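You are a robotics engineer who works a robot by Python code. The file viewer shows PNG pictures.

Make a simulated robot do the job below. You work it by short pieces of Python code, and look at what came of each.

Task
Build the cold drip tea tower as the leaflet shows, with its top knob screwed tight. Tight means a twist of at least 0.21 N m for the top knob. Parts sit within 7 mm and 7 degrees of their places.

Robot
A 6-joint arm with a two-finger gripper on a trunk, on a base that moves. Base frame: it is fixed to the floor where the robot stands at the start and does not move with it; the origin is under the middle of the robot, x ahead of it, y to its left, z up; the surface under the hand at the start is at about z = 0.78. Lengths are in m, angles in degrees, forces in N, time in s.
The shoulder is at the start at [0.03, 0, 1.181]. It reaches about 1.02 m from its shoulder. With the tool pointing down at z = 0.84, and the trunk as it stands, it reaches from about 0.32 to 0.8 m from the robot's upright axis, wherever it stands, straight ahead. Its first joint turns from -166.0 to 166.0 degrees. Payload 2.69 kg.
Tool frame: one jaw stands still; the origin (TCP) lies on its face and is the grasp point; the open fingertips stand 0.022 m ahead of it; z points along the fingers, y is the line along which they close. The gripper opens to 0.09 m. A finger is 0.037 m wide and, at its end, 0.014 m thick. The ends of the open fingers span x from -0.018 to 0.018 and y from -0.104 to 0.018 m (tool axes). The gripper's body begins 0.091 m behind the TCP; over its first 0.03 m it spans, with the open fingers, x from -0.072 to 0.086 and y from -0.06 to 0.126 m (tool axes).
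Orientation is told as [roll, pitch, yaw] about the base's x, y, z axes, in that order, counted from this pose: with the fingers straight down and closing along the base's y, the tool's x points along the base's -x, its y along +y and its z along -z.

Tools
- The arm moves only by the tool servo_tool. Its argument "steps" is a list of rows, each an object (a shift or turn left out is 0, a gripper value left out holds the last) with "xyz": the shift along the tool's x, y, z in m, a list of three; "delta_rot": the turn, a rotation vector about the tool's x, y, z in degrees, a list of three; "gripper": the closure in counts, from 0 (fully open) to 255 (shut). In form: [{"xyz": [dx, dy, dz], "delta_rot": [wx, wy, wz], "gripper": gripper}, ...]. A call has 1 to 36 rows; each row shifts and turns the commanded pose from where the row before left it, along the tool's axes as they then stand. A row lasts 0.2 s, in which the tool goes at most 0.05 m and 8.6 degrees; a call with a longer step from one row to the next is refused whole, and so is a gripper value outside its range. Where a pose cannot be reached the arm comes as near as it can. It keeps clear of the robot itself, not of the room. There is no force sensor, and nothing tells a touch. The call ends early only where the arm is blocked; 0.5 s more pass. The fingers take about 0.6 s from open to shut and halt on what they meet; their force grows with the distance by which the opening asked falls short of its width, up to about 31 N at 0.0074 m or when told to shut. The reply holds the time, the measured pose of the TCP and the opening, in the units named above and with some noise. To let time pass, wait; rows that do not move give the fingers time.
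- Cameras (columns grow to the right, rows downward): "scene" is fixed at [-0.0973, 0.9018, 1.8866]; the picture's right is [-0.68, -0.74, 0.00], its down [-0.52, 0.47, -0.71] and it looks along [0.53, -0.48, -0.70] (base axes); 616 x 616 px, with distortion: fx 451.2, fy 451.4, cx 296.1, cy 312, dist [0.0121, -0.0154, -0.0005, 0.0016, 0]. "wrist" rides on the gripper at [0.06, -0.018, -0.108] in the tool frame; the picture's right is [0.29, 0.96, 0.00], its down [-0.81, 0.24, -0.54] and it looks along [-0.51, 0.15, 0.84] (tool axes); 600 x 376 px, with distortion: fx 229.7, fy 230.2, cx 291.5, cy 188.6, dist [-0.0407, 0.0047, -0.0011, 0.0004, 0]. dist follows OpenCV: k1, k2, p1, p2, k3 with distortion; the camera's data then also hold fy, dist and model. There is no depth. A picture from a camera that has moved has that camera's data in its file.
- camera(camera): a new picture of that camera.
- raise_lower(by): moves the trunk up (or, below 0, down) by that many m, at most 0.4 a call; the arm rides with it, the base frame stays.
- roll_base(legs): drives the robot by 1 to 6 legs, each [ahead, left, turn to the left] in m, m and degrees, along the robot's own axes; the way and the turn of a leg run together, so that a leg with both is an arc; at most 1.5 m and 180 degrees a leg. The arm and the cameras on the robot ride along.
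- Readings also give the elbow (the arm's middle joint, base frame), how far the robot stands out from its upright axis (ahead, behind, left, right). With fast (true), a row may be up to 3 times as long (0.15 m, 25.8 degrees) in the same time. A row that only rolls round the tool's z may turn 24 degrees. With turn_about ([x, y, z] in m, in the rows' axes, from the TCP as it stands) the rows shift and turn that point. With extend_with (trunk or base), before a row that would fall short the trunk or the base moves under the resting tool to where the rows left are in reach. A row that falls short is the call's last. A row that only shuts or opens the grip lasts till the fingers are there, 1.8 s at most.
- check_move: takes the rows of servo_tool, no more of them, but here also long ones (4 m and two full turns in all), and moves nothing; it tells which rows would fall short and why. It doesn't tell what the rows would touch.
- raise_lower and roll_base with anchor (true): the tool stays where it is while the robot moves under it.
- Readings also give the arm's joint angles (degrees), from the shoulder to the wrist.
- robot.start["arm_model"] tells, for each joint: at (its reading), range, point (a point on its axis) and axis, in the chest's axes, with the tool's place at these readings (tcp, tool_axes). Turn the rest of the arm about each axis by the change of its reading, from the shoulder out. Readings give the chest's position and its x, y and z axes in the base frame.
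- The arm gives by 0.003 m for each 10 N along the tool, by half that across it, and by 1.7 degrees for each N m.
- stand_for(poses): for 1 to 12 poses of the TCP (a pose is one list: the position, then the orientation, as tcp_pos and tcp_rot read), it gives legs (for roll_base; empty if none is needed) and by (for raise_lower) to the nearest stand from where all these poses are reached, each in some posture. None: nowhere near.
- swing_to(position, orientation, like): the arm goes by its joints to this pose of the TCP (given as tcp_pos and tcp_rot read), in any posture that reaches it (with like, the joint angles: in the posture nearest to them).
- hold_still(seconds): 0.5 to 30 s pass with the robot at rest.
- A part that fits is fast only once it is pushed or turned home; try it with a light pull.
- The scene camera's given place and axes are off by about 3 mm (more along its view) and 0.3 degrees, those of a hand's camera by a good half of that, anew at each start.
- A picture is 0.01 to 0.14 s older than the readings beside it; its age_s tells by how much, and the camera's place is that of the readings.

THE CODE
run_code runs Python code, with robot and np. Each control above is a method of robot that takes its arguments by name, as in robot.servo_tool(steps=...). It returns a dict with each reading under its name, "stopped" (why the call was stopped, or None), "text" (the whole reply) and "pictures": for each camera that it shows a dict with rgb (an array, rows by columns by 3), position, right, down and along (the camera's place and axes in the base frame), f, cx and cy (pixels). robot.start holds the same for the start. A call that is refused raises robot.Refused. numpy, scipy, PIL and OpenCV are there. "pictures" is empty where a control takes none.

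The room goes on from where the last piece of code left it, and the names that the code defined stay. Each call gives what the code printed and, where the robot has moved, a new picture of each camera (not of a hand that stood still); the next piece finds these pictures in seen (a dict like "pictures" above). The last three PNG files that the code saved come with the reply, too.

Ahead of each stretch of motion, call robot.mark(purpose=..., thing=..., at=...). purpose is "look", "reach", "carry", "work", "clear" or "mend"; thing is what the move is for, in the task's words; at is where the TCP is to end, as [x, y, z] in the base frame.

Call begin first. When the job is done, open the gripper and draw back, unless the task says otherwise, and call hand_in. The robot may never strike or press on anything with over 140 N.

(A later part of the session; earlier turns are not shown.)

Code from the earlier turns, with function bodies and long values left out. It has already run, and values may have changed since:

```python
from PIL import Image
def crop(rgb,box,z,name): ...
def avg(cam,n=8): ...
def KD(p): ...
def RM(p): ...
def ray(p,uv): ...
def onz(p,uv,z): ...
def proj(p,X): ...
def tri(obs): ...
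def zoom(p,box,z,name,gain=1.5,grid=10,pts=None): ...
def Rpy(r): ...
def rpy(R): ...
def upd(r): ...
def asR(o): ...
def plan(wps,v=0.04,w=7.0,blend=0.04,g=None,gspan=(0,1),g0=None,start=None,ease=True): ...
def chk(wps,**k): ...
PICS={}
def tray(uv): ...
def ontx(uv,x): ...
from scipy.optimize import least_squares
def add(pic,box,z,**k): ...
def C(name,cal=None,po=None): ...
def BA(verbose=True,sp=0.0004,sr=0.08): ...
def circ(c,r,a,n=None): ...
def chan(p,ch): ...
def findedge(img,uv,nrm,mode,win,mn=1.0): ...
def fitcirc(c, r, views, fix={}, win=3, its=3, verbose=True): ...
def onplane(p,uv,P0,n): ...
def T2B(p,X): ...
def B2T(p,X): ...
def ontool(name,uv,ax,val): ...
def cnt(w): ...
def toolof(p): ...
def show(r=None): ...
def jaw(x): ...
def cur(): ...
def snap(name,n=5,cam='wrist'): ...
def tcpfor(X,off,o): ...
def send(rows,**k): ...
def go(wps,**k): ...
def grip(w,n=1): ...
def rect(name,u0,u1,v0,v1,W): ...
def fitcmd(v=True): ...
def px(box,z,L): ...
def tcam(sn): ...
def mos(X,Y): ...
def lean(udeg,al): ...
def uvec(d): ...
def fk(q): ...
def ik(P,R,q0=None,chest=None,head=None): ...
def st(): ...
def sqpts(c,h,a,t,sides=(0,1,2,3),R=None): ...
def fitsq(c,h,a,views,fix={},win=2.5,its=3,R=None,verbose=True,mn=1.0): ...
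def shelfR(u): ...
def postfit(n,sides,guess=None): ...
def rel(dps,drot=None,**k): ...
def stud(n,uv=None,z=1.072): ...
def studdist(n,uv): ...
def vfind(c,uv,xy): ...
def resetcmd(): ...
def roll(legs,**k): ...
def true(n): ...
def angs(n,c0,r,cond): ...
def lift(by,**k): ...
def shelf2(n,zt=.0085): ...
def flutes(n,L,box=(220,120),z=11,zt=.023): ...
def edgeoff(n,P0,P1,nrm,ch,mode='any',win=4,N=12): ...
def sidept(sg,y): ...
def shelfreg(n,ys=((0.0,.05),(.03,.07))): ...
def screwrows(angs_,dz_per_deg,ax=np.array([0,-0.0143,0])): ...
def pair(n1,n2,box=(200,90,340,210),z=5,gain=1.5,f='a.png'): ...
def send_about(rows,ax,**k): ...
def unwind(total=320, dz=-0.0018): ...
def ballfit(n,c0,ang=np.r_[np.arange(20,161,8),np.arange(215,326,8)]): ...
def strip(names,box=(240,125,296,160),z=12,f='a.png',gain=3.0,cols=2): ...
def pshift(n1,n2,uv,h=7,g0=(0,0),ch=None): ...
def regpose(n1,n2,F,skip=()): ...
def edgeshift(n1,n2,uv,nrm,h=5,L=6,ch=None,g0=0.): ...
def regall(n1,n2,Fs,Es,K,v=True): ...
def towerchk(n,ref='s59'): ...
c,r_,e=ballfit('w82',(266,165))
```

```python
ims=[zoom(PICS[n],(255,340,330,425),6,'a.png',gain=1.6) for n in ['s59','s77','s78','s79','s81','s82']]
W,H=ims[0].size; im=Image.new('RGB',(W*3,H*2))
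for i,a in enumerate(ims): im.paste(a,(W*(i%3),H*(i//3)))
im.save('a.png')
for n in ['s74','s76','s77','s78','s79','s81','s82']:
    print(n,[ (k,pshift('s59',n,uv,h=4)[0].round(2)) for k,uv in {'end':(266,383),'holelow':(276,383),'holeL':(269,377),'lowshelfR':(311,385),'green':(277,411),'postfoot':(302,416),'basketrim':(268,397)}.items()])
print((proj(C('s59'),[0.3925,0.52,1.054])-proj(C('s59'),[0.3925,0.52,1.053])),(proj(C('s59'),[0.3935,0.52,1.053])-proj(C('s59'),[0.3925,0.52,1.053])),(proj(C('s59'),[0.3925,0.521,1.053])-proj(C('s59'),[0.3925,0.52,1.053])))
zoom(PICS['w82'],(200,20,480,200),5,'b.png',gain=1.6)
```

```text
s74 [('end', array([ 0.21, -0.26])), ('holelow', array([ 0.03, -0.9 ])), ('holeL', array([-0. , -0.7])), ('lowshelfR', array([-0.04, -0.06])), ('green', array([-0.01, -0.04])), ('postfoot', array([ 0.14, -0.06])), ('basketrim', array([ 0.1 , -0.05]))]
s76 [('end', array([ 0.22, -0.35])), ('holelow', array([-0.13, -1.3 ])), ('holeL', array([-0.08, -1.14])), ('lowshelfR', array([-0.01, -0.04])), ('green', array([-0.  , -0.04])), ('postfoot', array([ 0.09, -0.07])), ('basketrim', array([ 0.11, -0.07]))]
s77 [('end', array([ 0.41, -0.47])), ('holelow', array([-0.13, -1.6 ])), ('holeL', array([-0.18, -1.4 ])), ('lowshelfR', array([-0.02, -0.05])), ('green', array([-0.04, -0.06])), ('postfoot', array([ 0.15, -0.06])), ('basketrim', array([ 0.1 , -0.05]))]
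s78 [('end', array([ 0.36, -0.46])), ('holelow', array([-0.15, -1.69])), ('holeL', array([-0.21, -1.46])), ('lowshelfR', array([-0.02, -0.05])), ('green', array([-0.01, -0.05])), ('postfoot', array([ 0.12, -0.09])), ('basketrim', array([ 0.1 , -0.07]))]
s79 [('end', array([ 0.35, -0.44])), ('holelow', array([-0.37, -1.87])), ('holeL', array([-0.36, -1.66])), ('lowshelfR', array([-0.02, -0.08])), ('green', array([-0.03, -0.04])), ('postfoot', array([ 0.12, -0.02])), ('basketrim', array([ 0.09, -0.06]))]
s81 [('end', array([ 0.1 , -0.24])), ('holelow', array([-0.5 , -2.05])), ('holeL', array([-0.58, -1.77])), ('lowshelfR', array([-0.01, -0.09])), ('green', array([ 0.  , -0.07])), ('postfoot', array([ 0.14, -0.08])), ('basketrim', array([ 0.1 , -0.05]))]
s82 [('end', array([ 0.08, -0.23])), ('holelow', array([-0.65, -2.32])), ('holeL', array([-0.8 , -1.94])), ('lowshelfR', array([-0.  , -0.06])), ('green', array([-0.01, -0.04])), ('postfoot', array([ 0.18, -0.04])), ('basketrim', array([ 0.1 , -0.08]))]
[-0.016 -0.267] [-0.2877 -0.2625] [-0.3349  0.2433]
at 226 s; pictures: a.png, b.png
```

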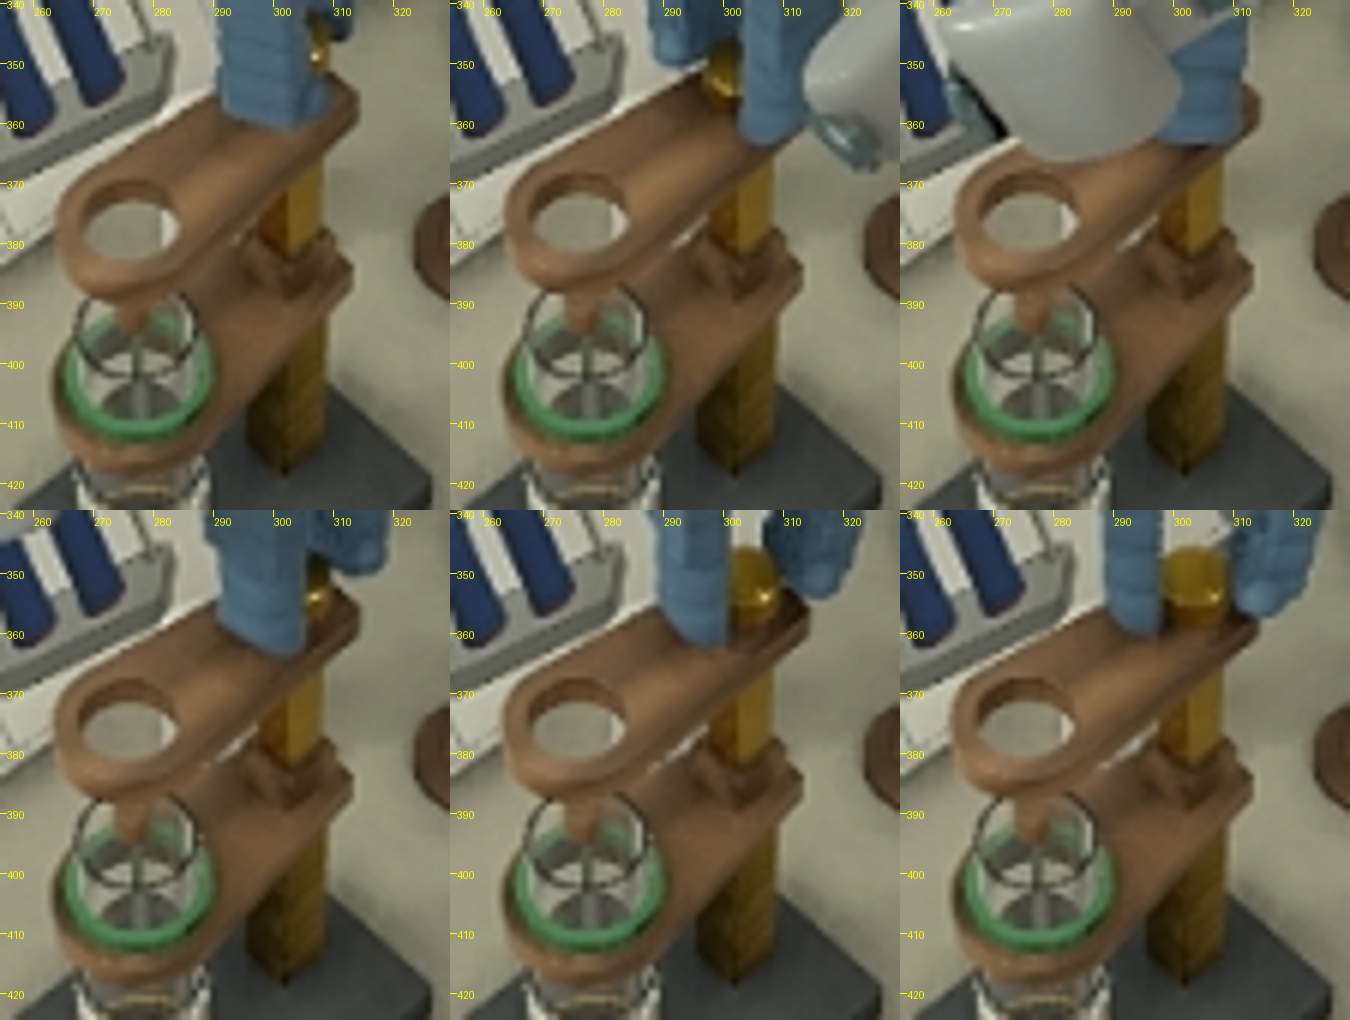

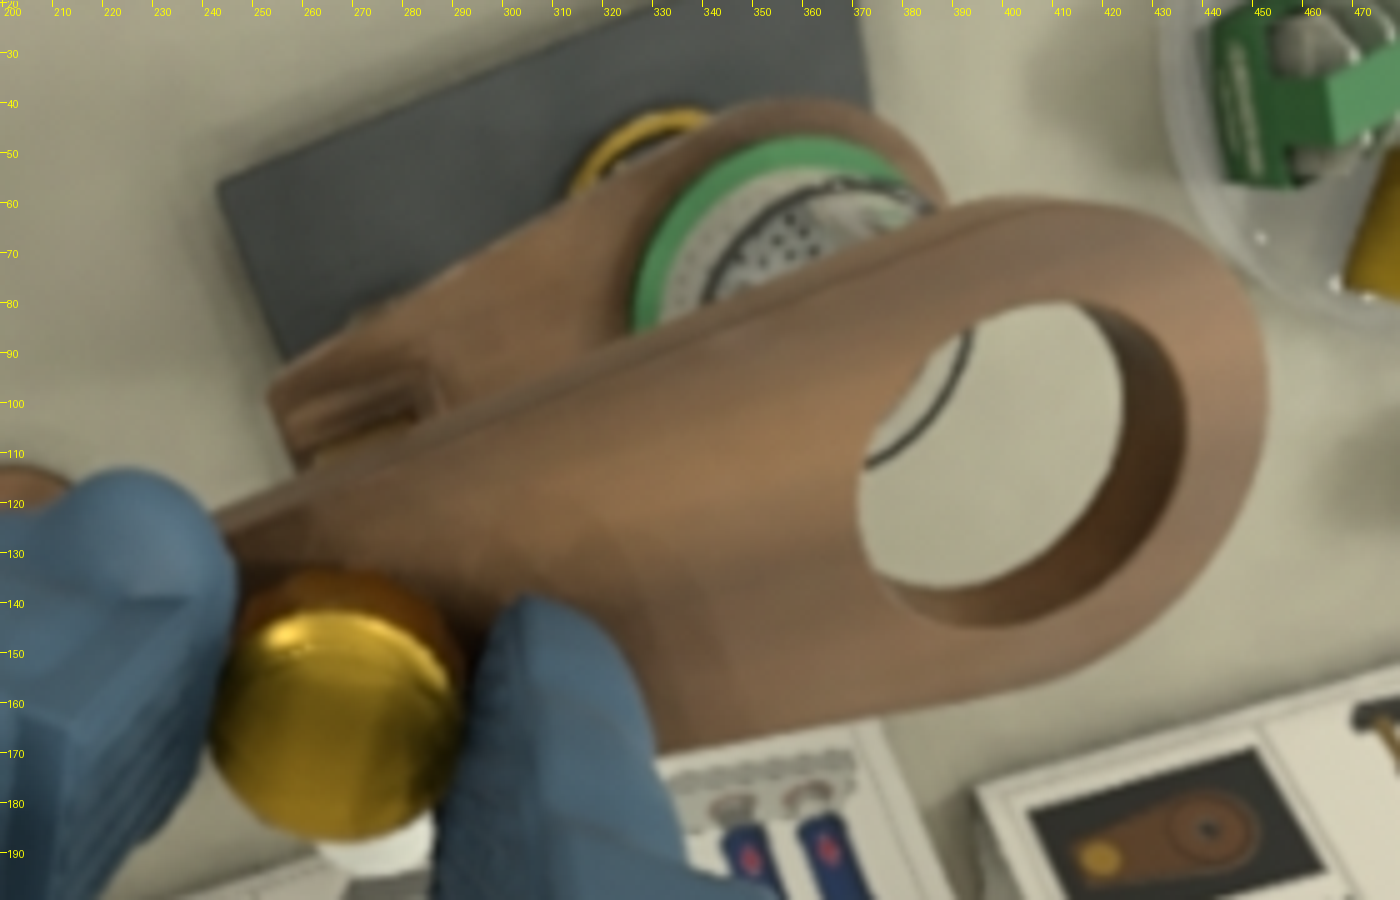

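```python
rows=screwrows([3,5,5,5,2],0.0)
p0,R0=cur(); d=R0.T@np.array([0,0.0008,0.0008]); rows[0]['xyz']=[float(x) for x in np.array(rows[0]['xyz'])+d]
r=send(rows); show()
print(fitcmd(5)[0])
p=snap('w83',n=8); c,r_,e=ballfit('w83',(266,165)); print(c,r_,ontool('w83',c,2,0.008))
strip(['w82','w83'])
def towerchk(n,ref='s59'):
    snap(n,n=8,cam='scene'); print(n,[ (k,pshift(ref,n,uv,h=h)[0].round(2)) for k,(uv,h) in {'holelow':((276,383),4),'holeL':((269,377),4),'base':((275,464),6),'baseR':((324,421),6),'baseL':((248,433),6),'green':((277,411),5)}.items()])
towerchk('s83')
```

```text
t 227.3 pos [0.4047 0.4257 1.086 ] rot [  0.39  -0.04 -55.8 ] | read [0.4048, 0.4262, 1.0856] [0.3, 0.0, -55.9] w 0.0285 q [-51.8, 24.9, 0.0, 96.8, -0.3, 57.7, 107.3] stop None
[-1.3  0.2  1.8] [0.26 0.04 0.14]
[-1.   0.5  1.3] [ 0.23  0.01 -0.22]
[-2.1  1.4  1.9] [0.29 0.09 0.4 ]
[-0.4  2.   2.7] [ 0.42 -0.26  0.23]
[ 0.5 -0.9  1.3] [ 0.2  -0.32  0.35]
[0.4042 0.4265 1.0846]
[267.92   161.3287] 23.86939609291429 [ 0.0039 -0.0141  0.008 ]
s83 [('holelow', array([-0.62, -2.38])), ('holeL', array([-0.88, -1.98])), ('base', array([ 0.04, -0.05])), ('baseR', array([-0.01, -0.01])), ('baseL', array([ 0.03, -0.02])), ('green', array([ 0.15, -0.01]))]
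at 227 s; pictures: scene, wrist, a.png
```

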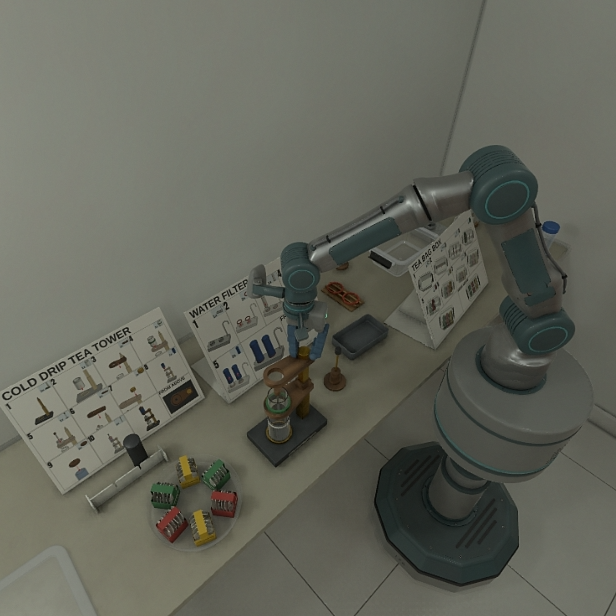

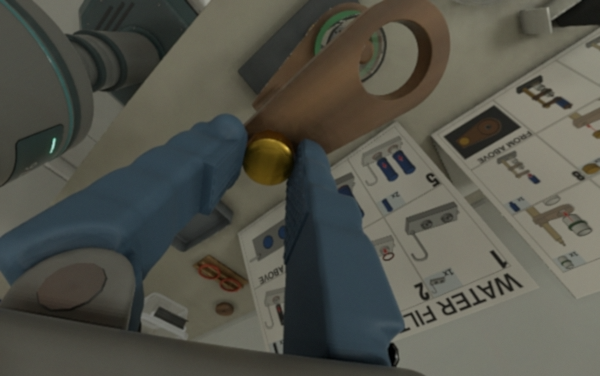

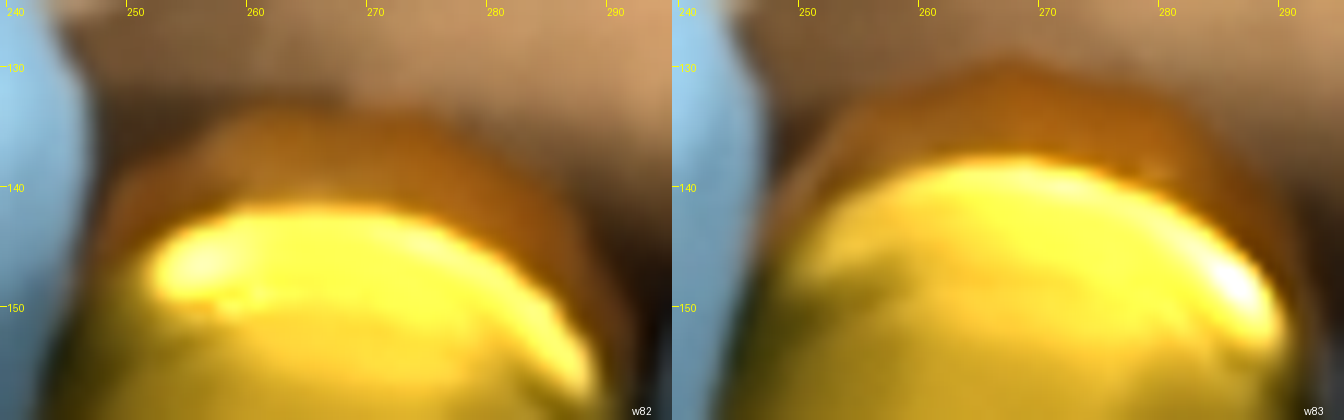

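```python
rows=screwrows([2,4,5,5,5,4],0.0,ax=np.array([0.0015,-0.0143,0]))
rows[0]['xyz'][2]+=0.0008; rows[1]['xyz'][2]+=0.0007
r=send(rows); show()
print(fitcmd(5)[0])
p=snap('w84',n=8); c,r_,e=ballfit('w84',(267,162)); print(c,r_,ontool('w84',c,2,0.008))
strip(['w83','w84'])
towerchk('s84')
```

```text
t 229.0 pos [0.4057 0.4209 1.0863] rot [  0.61   0.09 -80.92] | read [0.4062, 0.42, 1.0855] [0.6, 0.1, -80.9] w 0.0288 q [-51.5, 24.4, 0.0, 97.5, -0.4, 57.4, 132.3] stop None
[-0.9  0.4  1.2] [ 0.22  0.03 -0.23]
[-2.1  1.3  1.8] [0.28 0.1  0.39]
[-0.4  2.   2.6] [ 0.41 -0.25  0.22]
[ 0.5 -0.9  1.2] [ 0.19 -0.31  0.34]
[-0.2  0.3  3.1] [ 0.19 -0.56  0.22]
[0.4058 0.4206 1.0832]
[267.7151 162.7758] 23.914794906629254 [ 0.003 -0.014  0.008]
s84 [('holelow', array([-0.7 , -2.68])), ('holeL', array([-1.06, -2.13])), ('base', array([ 0.06, -0.05])), ('baseR', array([-0.01, -0.02])), ('baseL', array([ 0.04, -0.05])), ('green', array([0.22, 0.03]))]
at 229 s; pictures: scene, wrist, a.png
```

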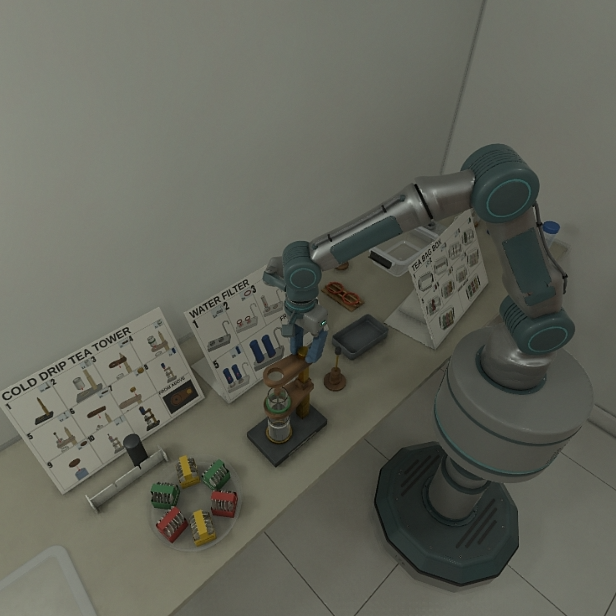

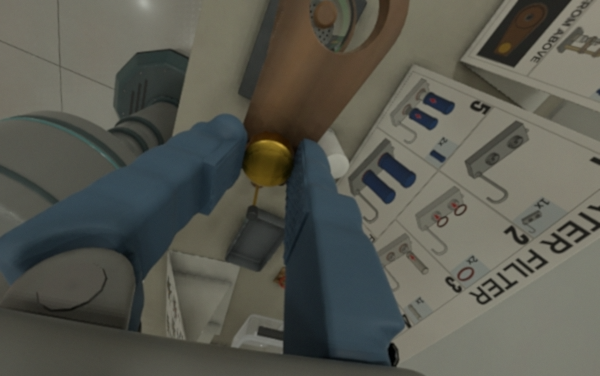

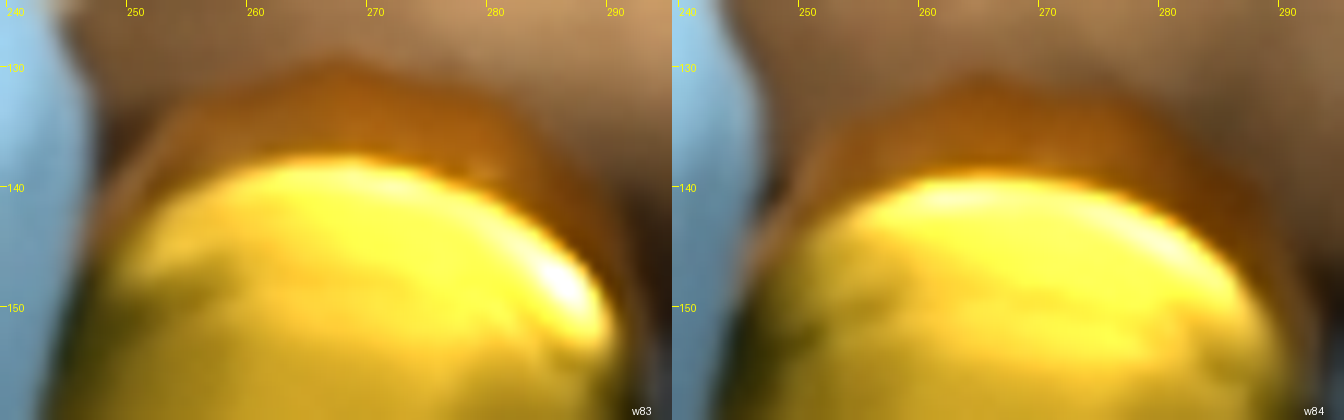

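```python
rows=screwrows([3,5,5,5,4],0.0,ax=np.array([0.001,-0.0143,0]))
rows[0]['xyz'][2]-=0.001
r=send(rows); show()
print(fitcmd(5)[0])
p=snap('w85',n=8); c,r_,e=ballfit('w85',(267,162)); print(c,r_,ontool('w85',c,2,0.008))
strip(['w84','w85'])
towerchk('s85')
```

```text
t 230.8 pos [0.4072 0.414  1.0897] rot [   0.06    0.27 -102.98] | read [0.407, 0.4139, 1.0887] [0.0, 0.3, -103.0] w 0.0272 q [-50.9, 24.0, 0.0, 97.8, 0.0, 57.8, 153.5] stop None
[-2.2  1.4  1.7] [0.27 0.1  0.38]
[-0.5  2.   2.5] [ 0.4  -0.25  0.21]
[ 0.4 -0.8  1.1] [ 0.18 -0.31  0.33]
[-0.2  0.4  3. ] [ 0.18 -0.55  0.21]
[ 1.9 -1.1  5.4] [ 0.24 -0.08  0.16]
[0.4053 0.4151 1.0843]
[268.5016 159.3905] 23.561463157570813 [ 0.0051 -0.0141  0.008 ]
s85 [('holelow', array([-1.31, -2.82])), ('holeL', array([-1.3 , -1.99])), ('base', array([-0.05, -0.07])), ('baseR', array([-0.01, -0.03])), ('baseL', array([ 0.02, -0.04])), ('green', array([0.13, 0.02]))]
at 231 s; pictures: scene, wrist, a.png
```

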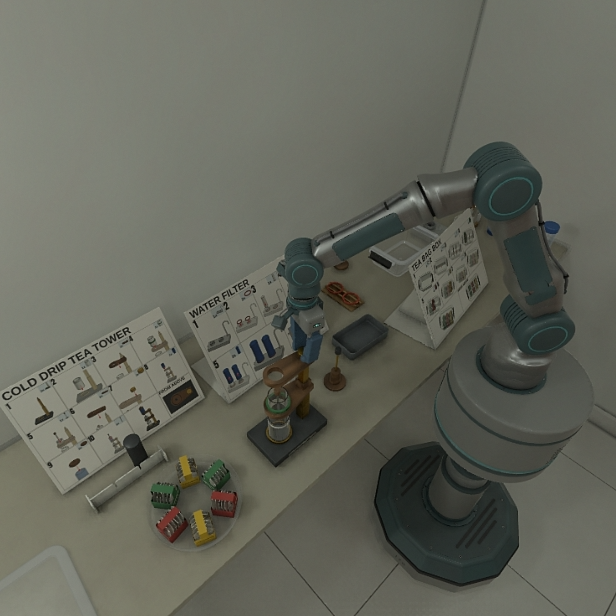

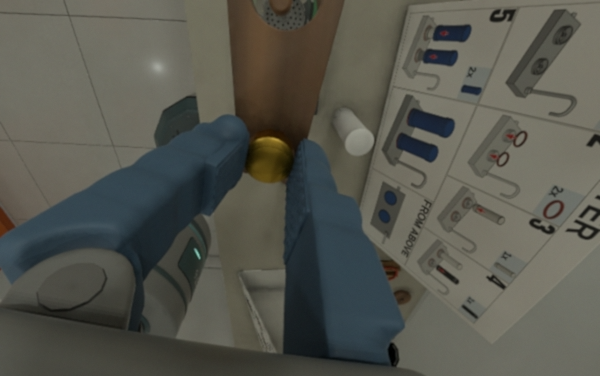

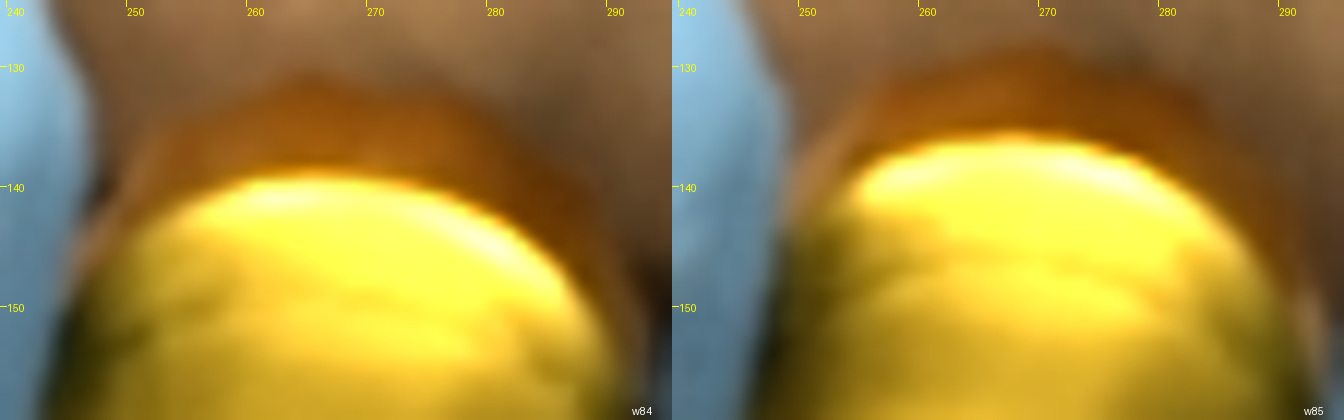

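```python
robot.mark(purpose='work',thing='top knob',at=[0.379,0.413,1.082])
rows,_,ax=unwind(215,dz=0.0)
r=send(rows,fast=True); show()
print(fitcmd(2)[0])
p=snap('w86',n=8); c,r_,e=ballfit('w86',(260,163)); print(c,r_,ontool('w86',c,2,0.008),ontool('w86',c,2,0.011))
towerchk('s86')
zoom(p,(180,40,380,290),5,'a.png',gain=1.8)
pair('s59','s86',(235,330,345,480),6,f='b.png')
```

```text
t 235.1 pos [0.3715 0.4115 1.0853] rot [ -0.18  -0.01 111.89] | read [0.3718, 0.4116, 1.0842] [-0.2, 0.1, 111.9] w 0.0466 q [-53.5, 21.2, 0.0, 102.7, -0.1, 55.7, -58.8] stop None
[ 2.  -1.1  5.3] [ 0.23 -0.08  0.15]
[-2.8 -0.1  0.9] [ 0.07 -0.12  0.02]
[0.3743 0.4115 1.0844]
[256.6539 157.9266] 24.238901599595174 [ 0.0041 -0.0206  0.008 ] [ 0.0026 -0.0206  0.011 ]
s86 [('holelow', array([-1.47, -2.76])), ('holeL', array([-1.26, -2.17])), ('base', array([-0.  , -0.09])), ('baseR', array([-0.02, -0.01])), ('baseL', array([ 0.05, -0.07])), ('green', array([0.12, 0.01]))]
at 235 s; pictures: scene, wrist, a.png, b.png
```

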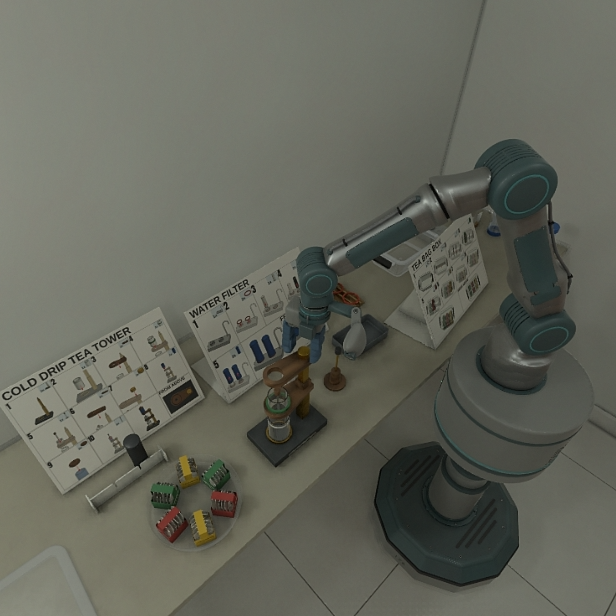

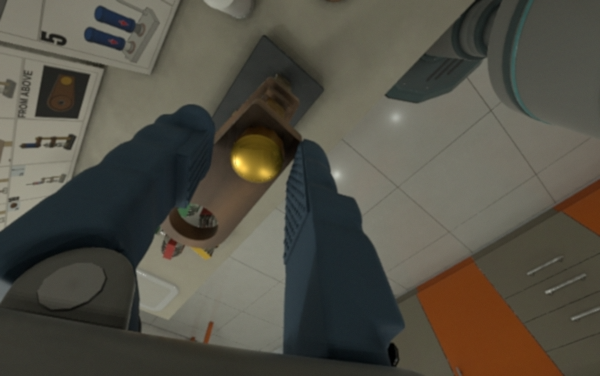

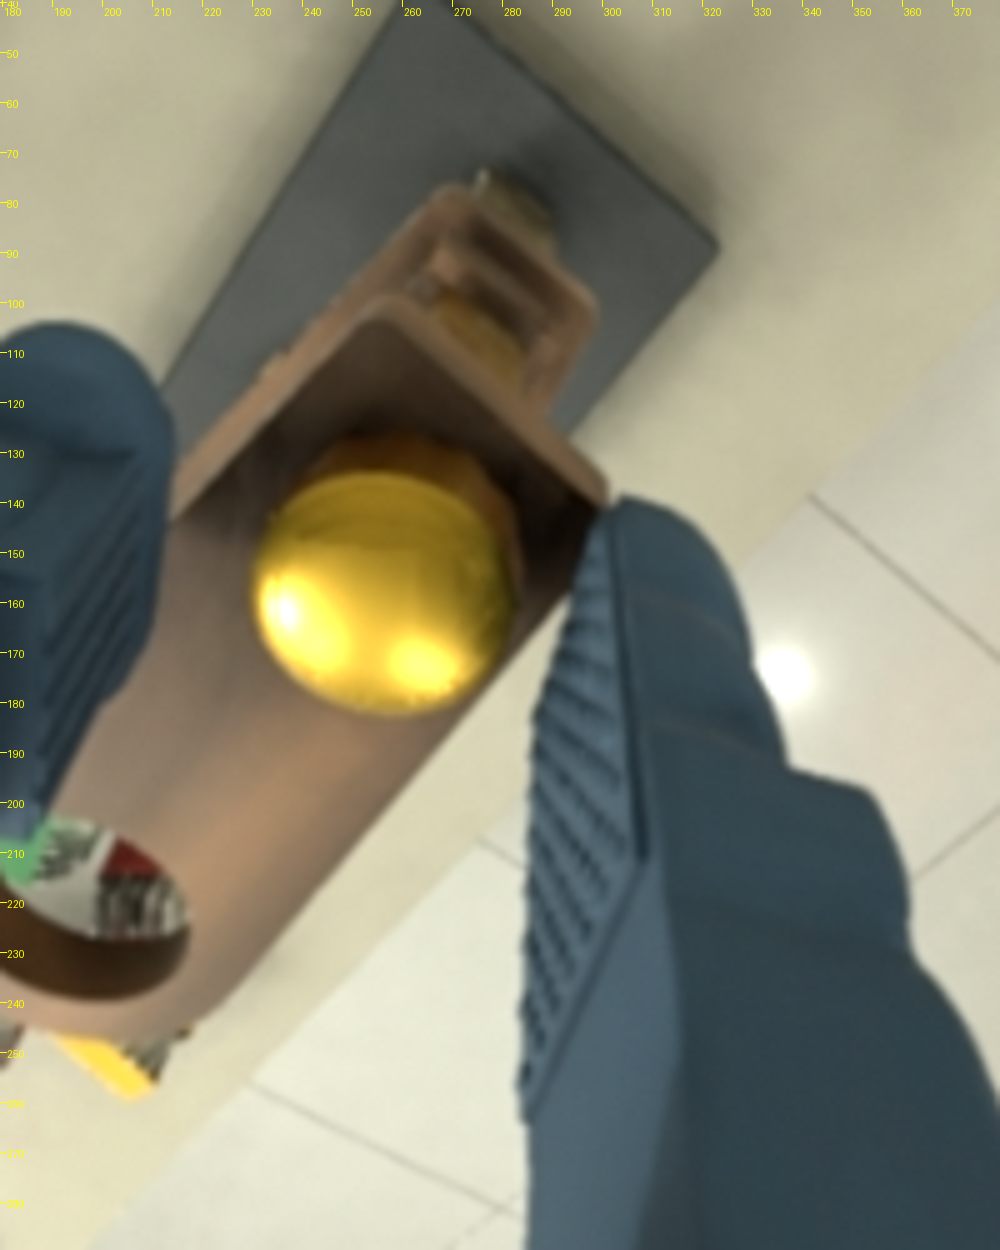

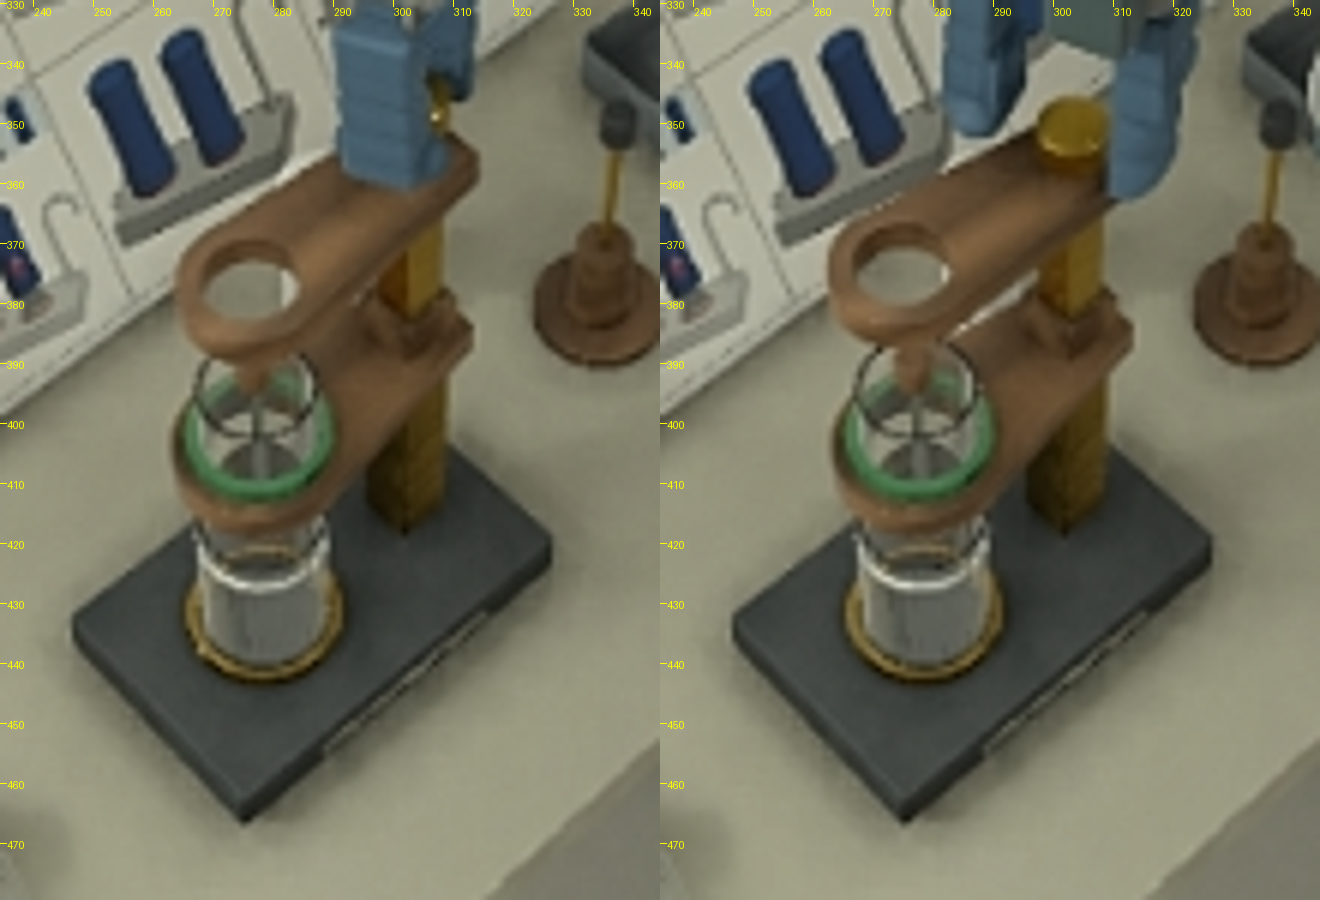

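```python
r=send([{'xyz':[0.0002,-0.002,0.0018]},{'xyz':[0.0001,-0.002,0.0015]}]); show()
print(fitcmd(2)[0])
p=snap('w87',n=8); c,r_,e=ballfit('w87',(264,164)); print(c,r_,ontool('w87',c,2,0.008),ontool('w87',c,2,0.009))
zoom(p,(180,80,340,220),6,'a.png',gain=1.8)
xs=fitcirc([0.396,0.5037,1.057],0.0188,[('w86','any',np.arange(0,181,10),None)],fix={'r':0.0188,'z':1.057})
```

```text
t 236.4 pos [0.3759 0.4133 1.0813] rot [ -0.18  -0.16 111.72] | read [0.376, 0.413, 1.0811] [-0.2, -0.1, 111.7] w 0.0466 q [-53.2, 21.9, 0.0, 102.3, 0.0, 55.5, -58.9] stop None
[-2.8 -0.1  0.9] [ 0.06 -0.11  0.03]
[-2.2  0.5  0.2] [ 0.2  -0.06 -0.15]
[0.3781 0.4128 1.0811]
[262.0984 162.8715] 24.562500196955998 [ 0.002 -0.017  0.008] [ 0.0015 -0.017   0.009 ]
circle [0.3967 0.5042 1.057  0.0188] rms 0.33 n [18]
at 236 s; pictures: scene, wrist, a.png
```

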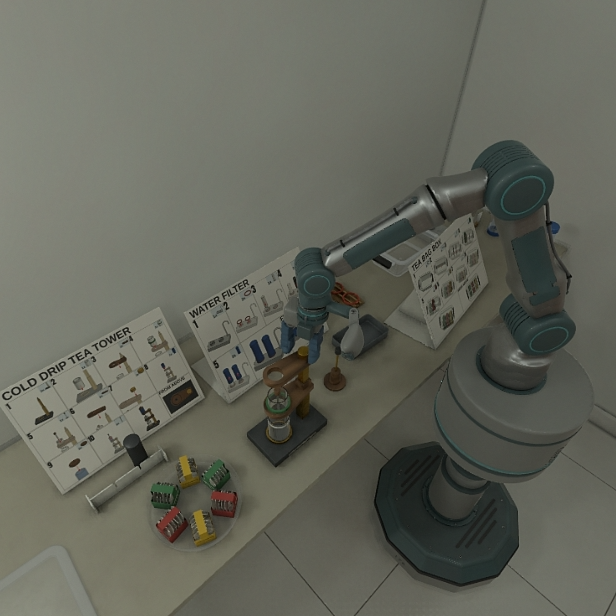

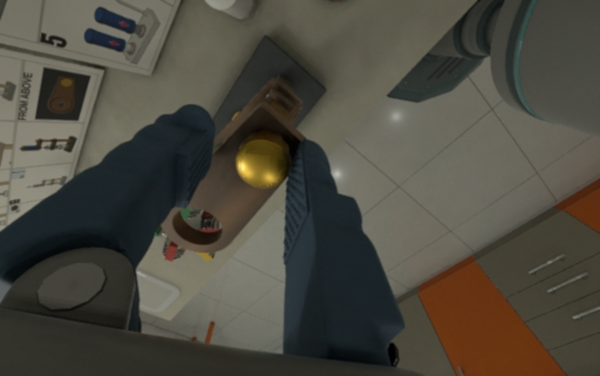

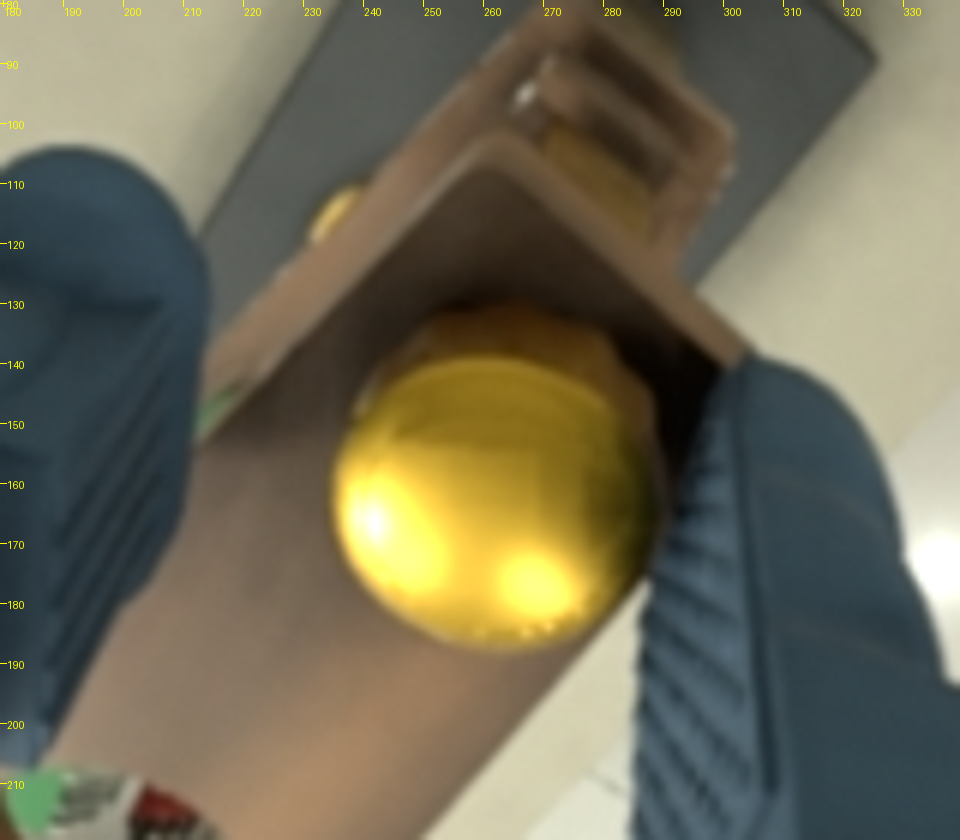

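```python
r=send([{'xyz':[0.0,-0.0018,0.0]},{'gripper':255}]); show()
p=snap('w88',n=8); c,r_,e=ballfit('w88',(266,165)); print(c,r_,ontool('w88',c,2,0.009))
r=send(screwrows([3,5,5,5,4],0.0,ax=np.array([0.0004,-0.0143,0]))); show()
print(fitcmd(4)[0])
p=snap('w89',n=8); c,r_,e=ballfit('w89',(266,165)); print(c,r_,ontool('w89',c,2,0.009))
strip(['w88','w89'])
towerchk('s89')
```

```text
t 237.5 pos [0.3782 0.4134 1.0817] rot [  0.3   -0.16 111.68] | read [0.3789, 0.4134, 1.0812] [0.3, -0.2, 111.7] w 0.0287 q [-53.0, 22.3, 0.0, 101.7, 0.2, 55.9, -59.2] stop None
[266.8836 165.0385] 24.542288282101964 [ 0.0009 -0.0141  0.009 ]
t 238.9 pos [0.3771 0.4184 1.0813] rot [ 0.31 -0.1  90.02] | read [0.3778, 0.4188, 1.0805] [0.3, 0.0, 90.0] w 0.0294 q [-53.3, 22.8, 0.0, 101.0, 0.4, 56.2, -37.3] stop None
[-2.7 -0.1  0.8] [ 0.05 -0.13  0.03]
[-2.1  0.6  0.1] [ 0.19 -0.08 -0.15]
[-1.5 -0.1  0.5] [ 0.01  0.36 -0.18]
[-1.7 -0.4  0.1] [0.08 0.34 0.16]
[0.3788 0.4188 1.0812]
[265.951  165.2533] 24.444242672316513 [ 0.0006 -0.0146  0.009 ]
s89 [('holelow', array([-1.9 , -2.75])), ('holeL', array([-1.43, -2.19])), ('base', array([-0.  , -0.09])), ('baseR', array([-0.02, -0.03])), ('baseL', array([ 0.05, -0.07])), ('green', array([0.12, 0.02]))]
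at 239 s; pictures: scene, wrist, a.png
```

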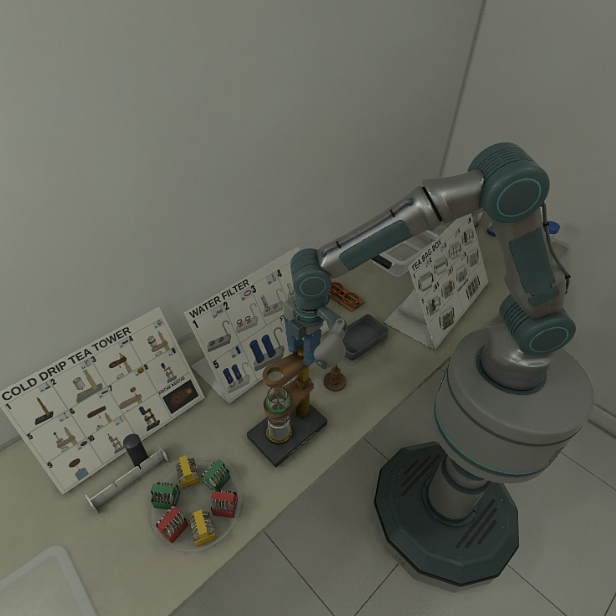

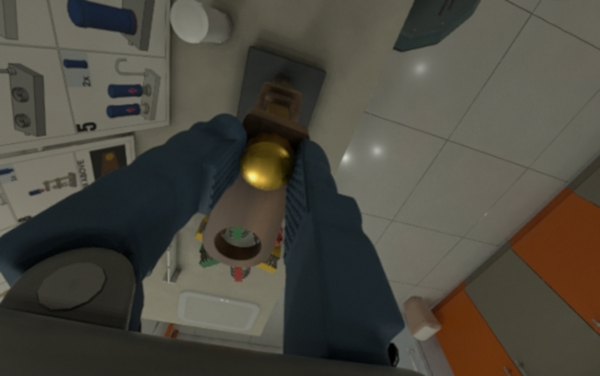

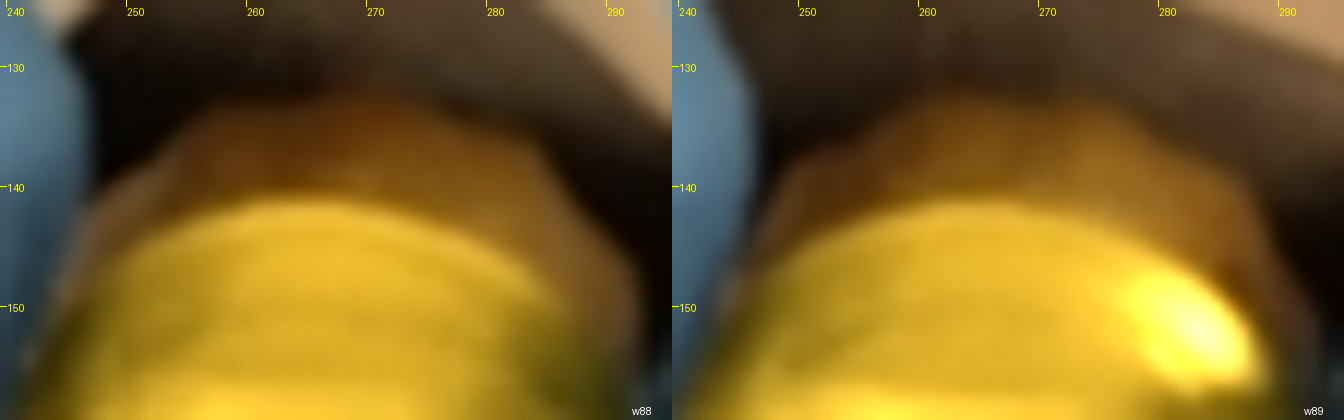

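```python
def imgrot(n1,n2,pts):
    # rotation of the camera about tool axes from far features
    p=C(n1); D=[];D2=[]
    obs=[]
    for uv,z in pts:
        d,e,s_=pshift(n1,n2,uv,h=8); obs.append((onz(p,uv,z).ravel(),np.array(uv)+d,np.maximum(s_,.04)))
    def f(x):
        c=C(n1,po={n1:x}); return np.concatenate([(proj(c,X).ravel()-u)/s for X,u,s in obs]+[x[:3]/.003])
    S=least_squares(f,np.zeros(6),x_scale=1e-3,loss='soft_l1'); print(n1,n2,'shift mm',(S.x[:3]*1e3).round(2),'rot deg',np.degrees(S.x[3:]).round(3),'sd',np.degrees(np.sqrt(np.diag(np.linalg.inv(S.jac.T@S.jac)))[3:]).round(3)); return S.x
P90=[((250,47),.8),((325,71),.8),((190,20),.9),((168,122),.79),((88,131),.92),((120,90),.88),((75,68),.93),((40,130),.98),((365,113),0.),((452,138),0),((398,48),0.05),((530,15),0),((422,320),.1),((258,330),.79),((180,300),.79),((568,185),0),((511,243),0)]
r=upd(robot.hold_still(seconds=1.5)); show()
snap('w90',n=8)
imgrot('w89','w90',P90)
x=fitcirc([0.398,0.5037,1.057],0.0188,[('w89','any',np.arange(0,181,10),None)],fix={'r':0.0188,'z':1.057})
x=fitcirc([0.393,0.5037,1.057],0.0188,[('w77','any',np.arange(0,181,10),None)],fix={'r':0.0188,'z':1.057})
pair('w77','w89',(180,30,340,290),4,gain=1.8)
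```

```text
t 240.4 pos [0.3772 0.4185 1.0812] rot [ 0.38 -0.16 89.92] | read [0.3779, 0.4188, 1.0805] [0.4, -0.1, 89.9] w 0.0284 q [-53.3, 22.8, 0.0, 100.9, 0.4, 56.2, -37.3] stop None
w89 w90 shift mm [ 0.11  0.08 -0.03] rot deg [ 0.036  0.036 -0.109] sd [0.009 0.007 0.008]
circle [0.3966 0.504  1.057  0.0188] rms 0.21 n [19]
circle [0.392  0.5041 1.057  0.0188] rms 0.09 n [19]
at 240 s; pictures: scene, wrist, a.png
```

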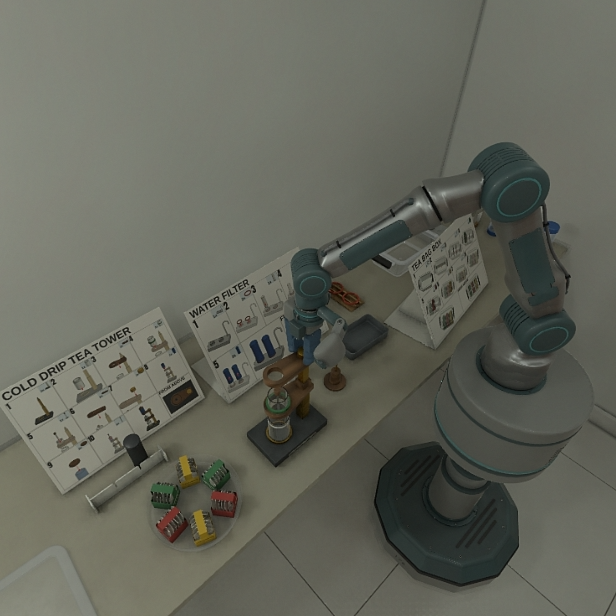

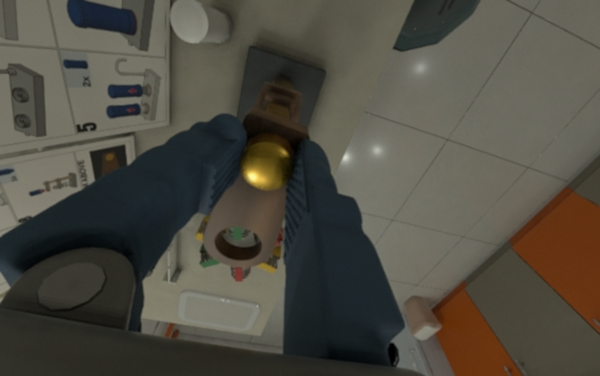

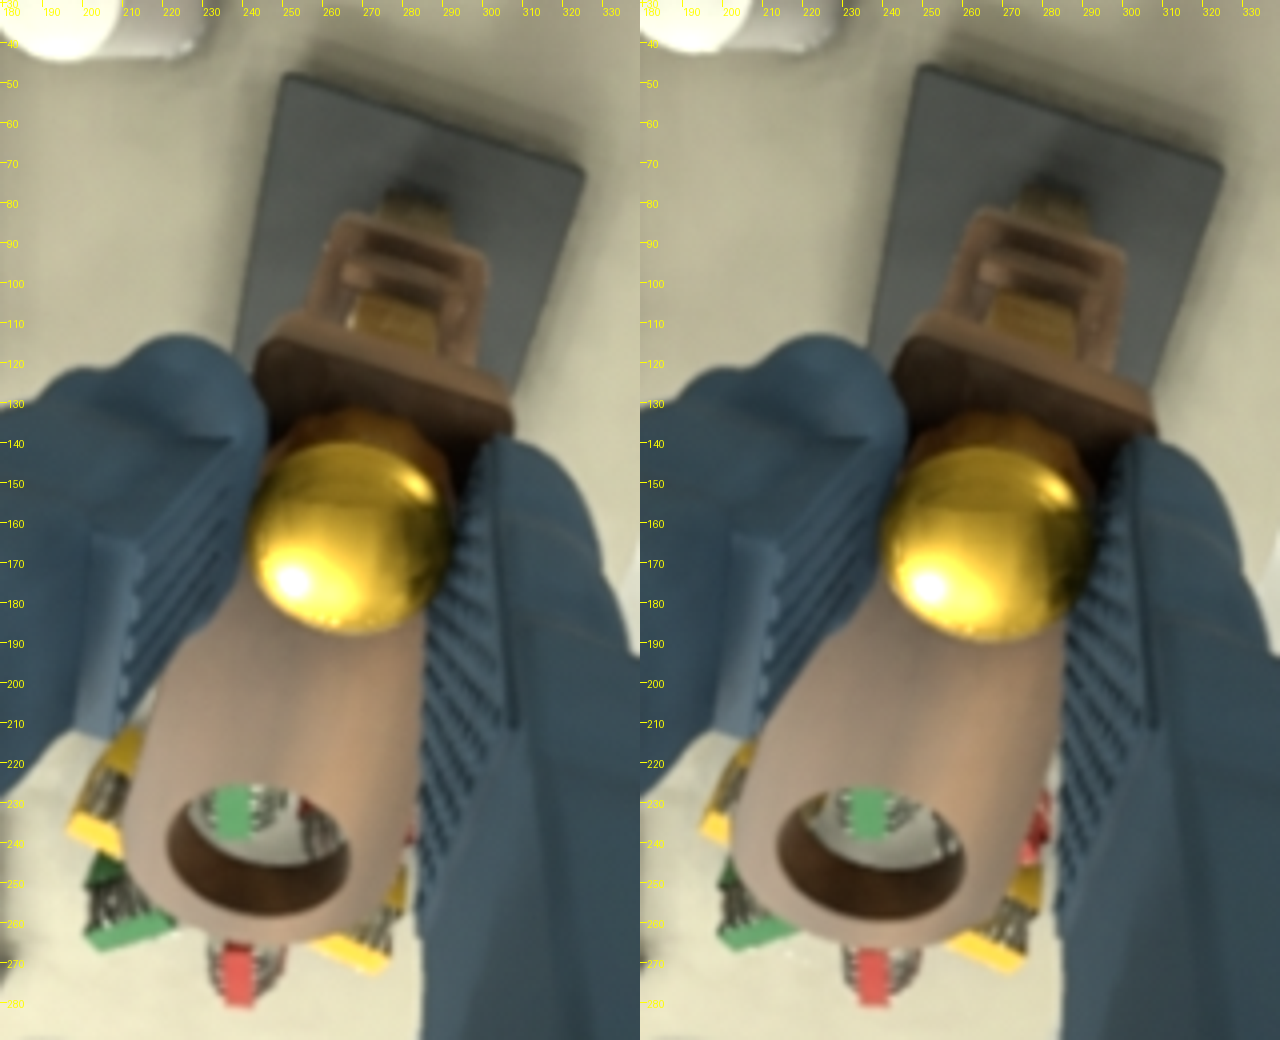

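```python
r=send(screwrows([4,7,7,4],0.0,ax=np.array([0.0004,-0.0143,0]))); show()
print(fitcmd(4)[0])
p=snap('w91',n=8); c,r_,e=ballfit('w91',(266,165)); print(c,r_,ontool('w91',c,2,0.009))
strip(['w90','w91'])
towerchk('s91')
x=fitcirc([0.398,0.5037,1.057],0.0188,[('w91','any',np.arange(0,181,10),None)],fix={'r':0.0188,'z':1.057})
```

```text
t 241.6 pos [0.3789 0.424  1.0813] rot [ 0.02 -0.12 68.01] | read [0.3794, 0.4239, 1.0813] [0.0, -0.1, 68.0] w 0.0284 q [-53.7, 23.4, 0.0, 100.1, 0.0, 56.2, -14.8] stop None
[-2.   0.6  0.1] [ 0.19 -0.08 -0.15]
[-1.5 -0.   0.5] [ 0.    0.36 -0.19]
[-1.6 -0.4  0.1] [0.07 0.34 0.15]
[-1.1 -0.1  0.2] [ 0.09 -0.    0.14]
[0.38   0.4241 1.0812]
[266.1744 165.0867] 24.551425335801063 [ 0.0008 -0.0145  0.009 ]
s91 [('holelow', array([-1.05, -2.9 ])), ('holeL', array([-1.39, -2.02])), ('base', array([ 0.01, -0.1 ])), ('baseR', array([-0.01, -0.03])), ('baseL', array([ 0.05, -0.08])), ('green', array([0.12, 0.01]))]
circle [0.3976 0.5044 1.057  0.0188] rms 0.22 n [12]
at 242 s; pictures: scene, wrist, a.png
```

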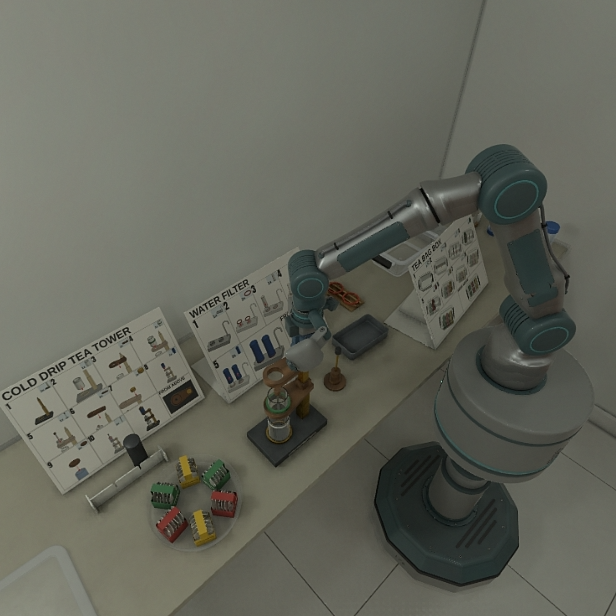

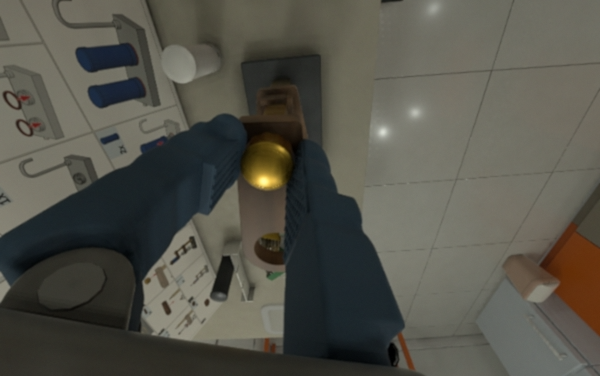

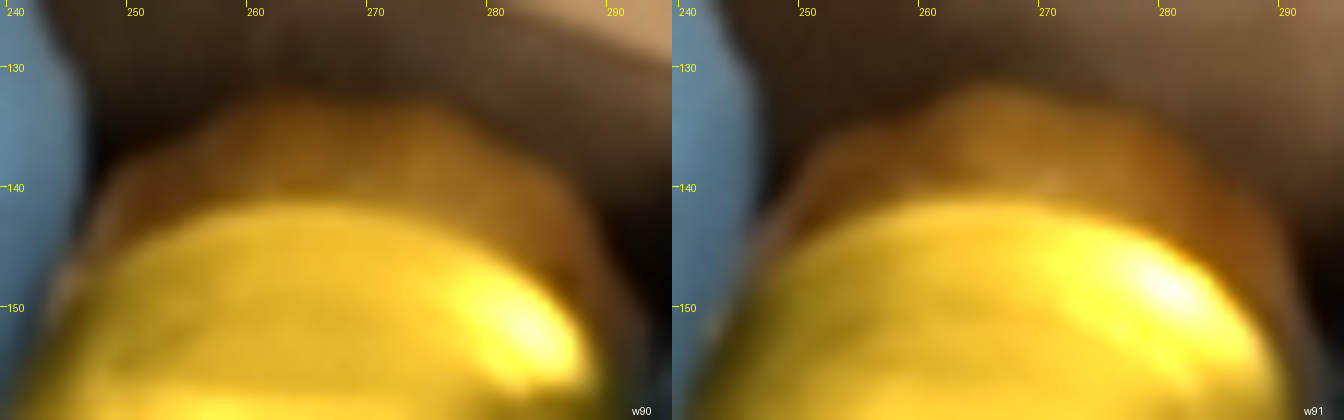

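```python
robot.mark(purpose='clear',thing='top knob',at=[0.375,0.426,1.14])
grip(0.072)
snap('w92',n=8)
P68=[((243,63),.8),((320,56),.8),((178,63),.9),((115,55),.93),((92,95),.9),((32,126),.98),((12,100),1.),((492,70),0.),((456,179),0),((385,4),0.05),((540,292),.1),((222,292),.85),((268,318),.79),((505,15),0),((365,188),0.4),((430,250),0)]
P68=[q for q in P68 if q[0][0]>240 or q[0][1]<75]
imgrot('w91','w92',P68)
print(fitcmd(3)[0])
```

```text
t 242.3 pos [0.3791 0.4252 1.0813] rot [ 0.08 -0.12 67.46] | read [0.3798, 0.4255, 1.0812] [0.0, -0.1, 67.4] w 0.0721 q [-53.6, 23.4, 0.0, 100.0, 0.2, 56.4, -14.4] stop None
w91 w92 shift mm [-0.08  0.32  0.8 ] rot deg [ 0.191  0.132 -0.723] sd [0.024 0.016 0.015]
[-1.6 -0.4  0.1] [0.07 0.34 0.16]
[-1.  -0.1  0.2] [ 0.09 -0.01  0.15]
[-0.9  1.1  0.2] [ 0.11  0.05 -0.4 ]
[0.3799 0.4242 1.0812]
at 242 s; pictures: scene, wrist
```

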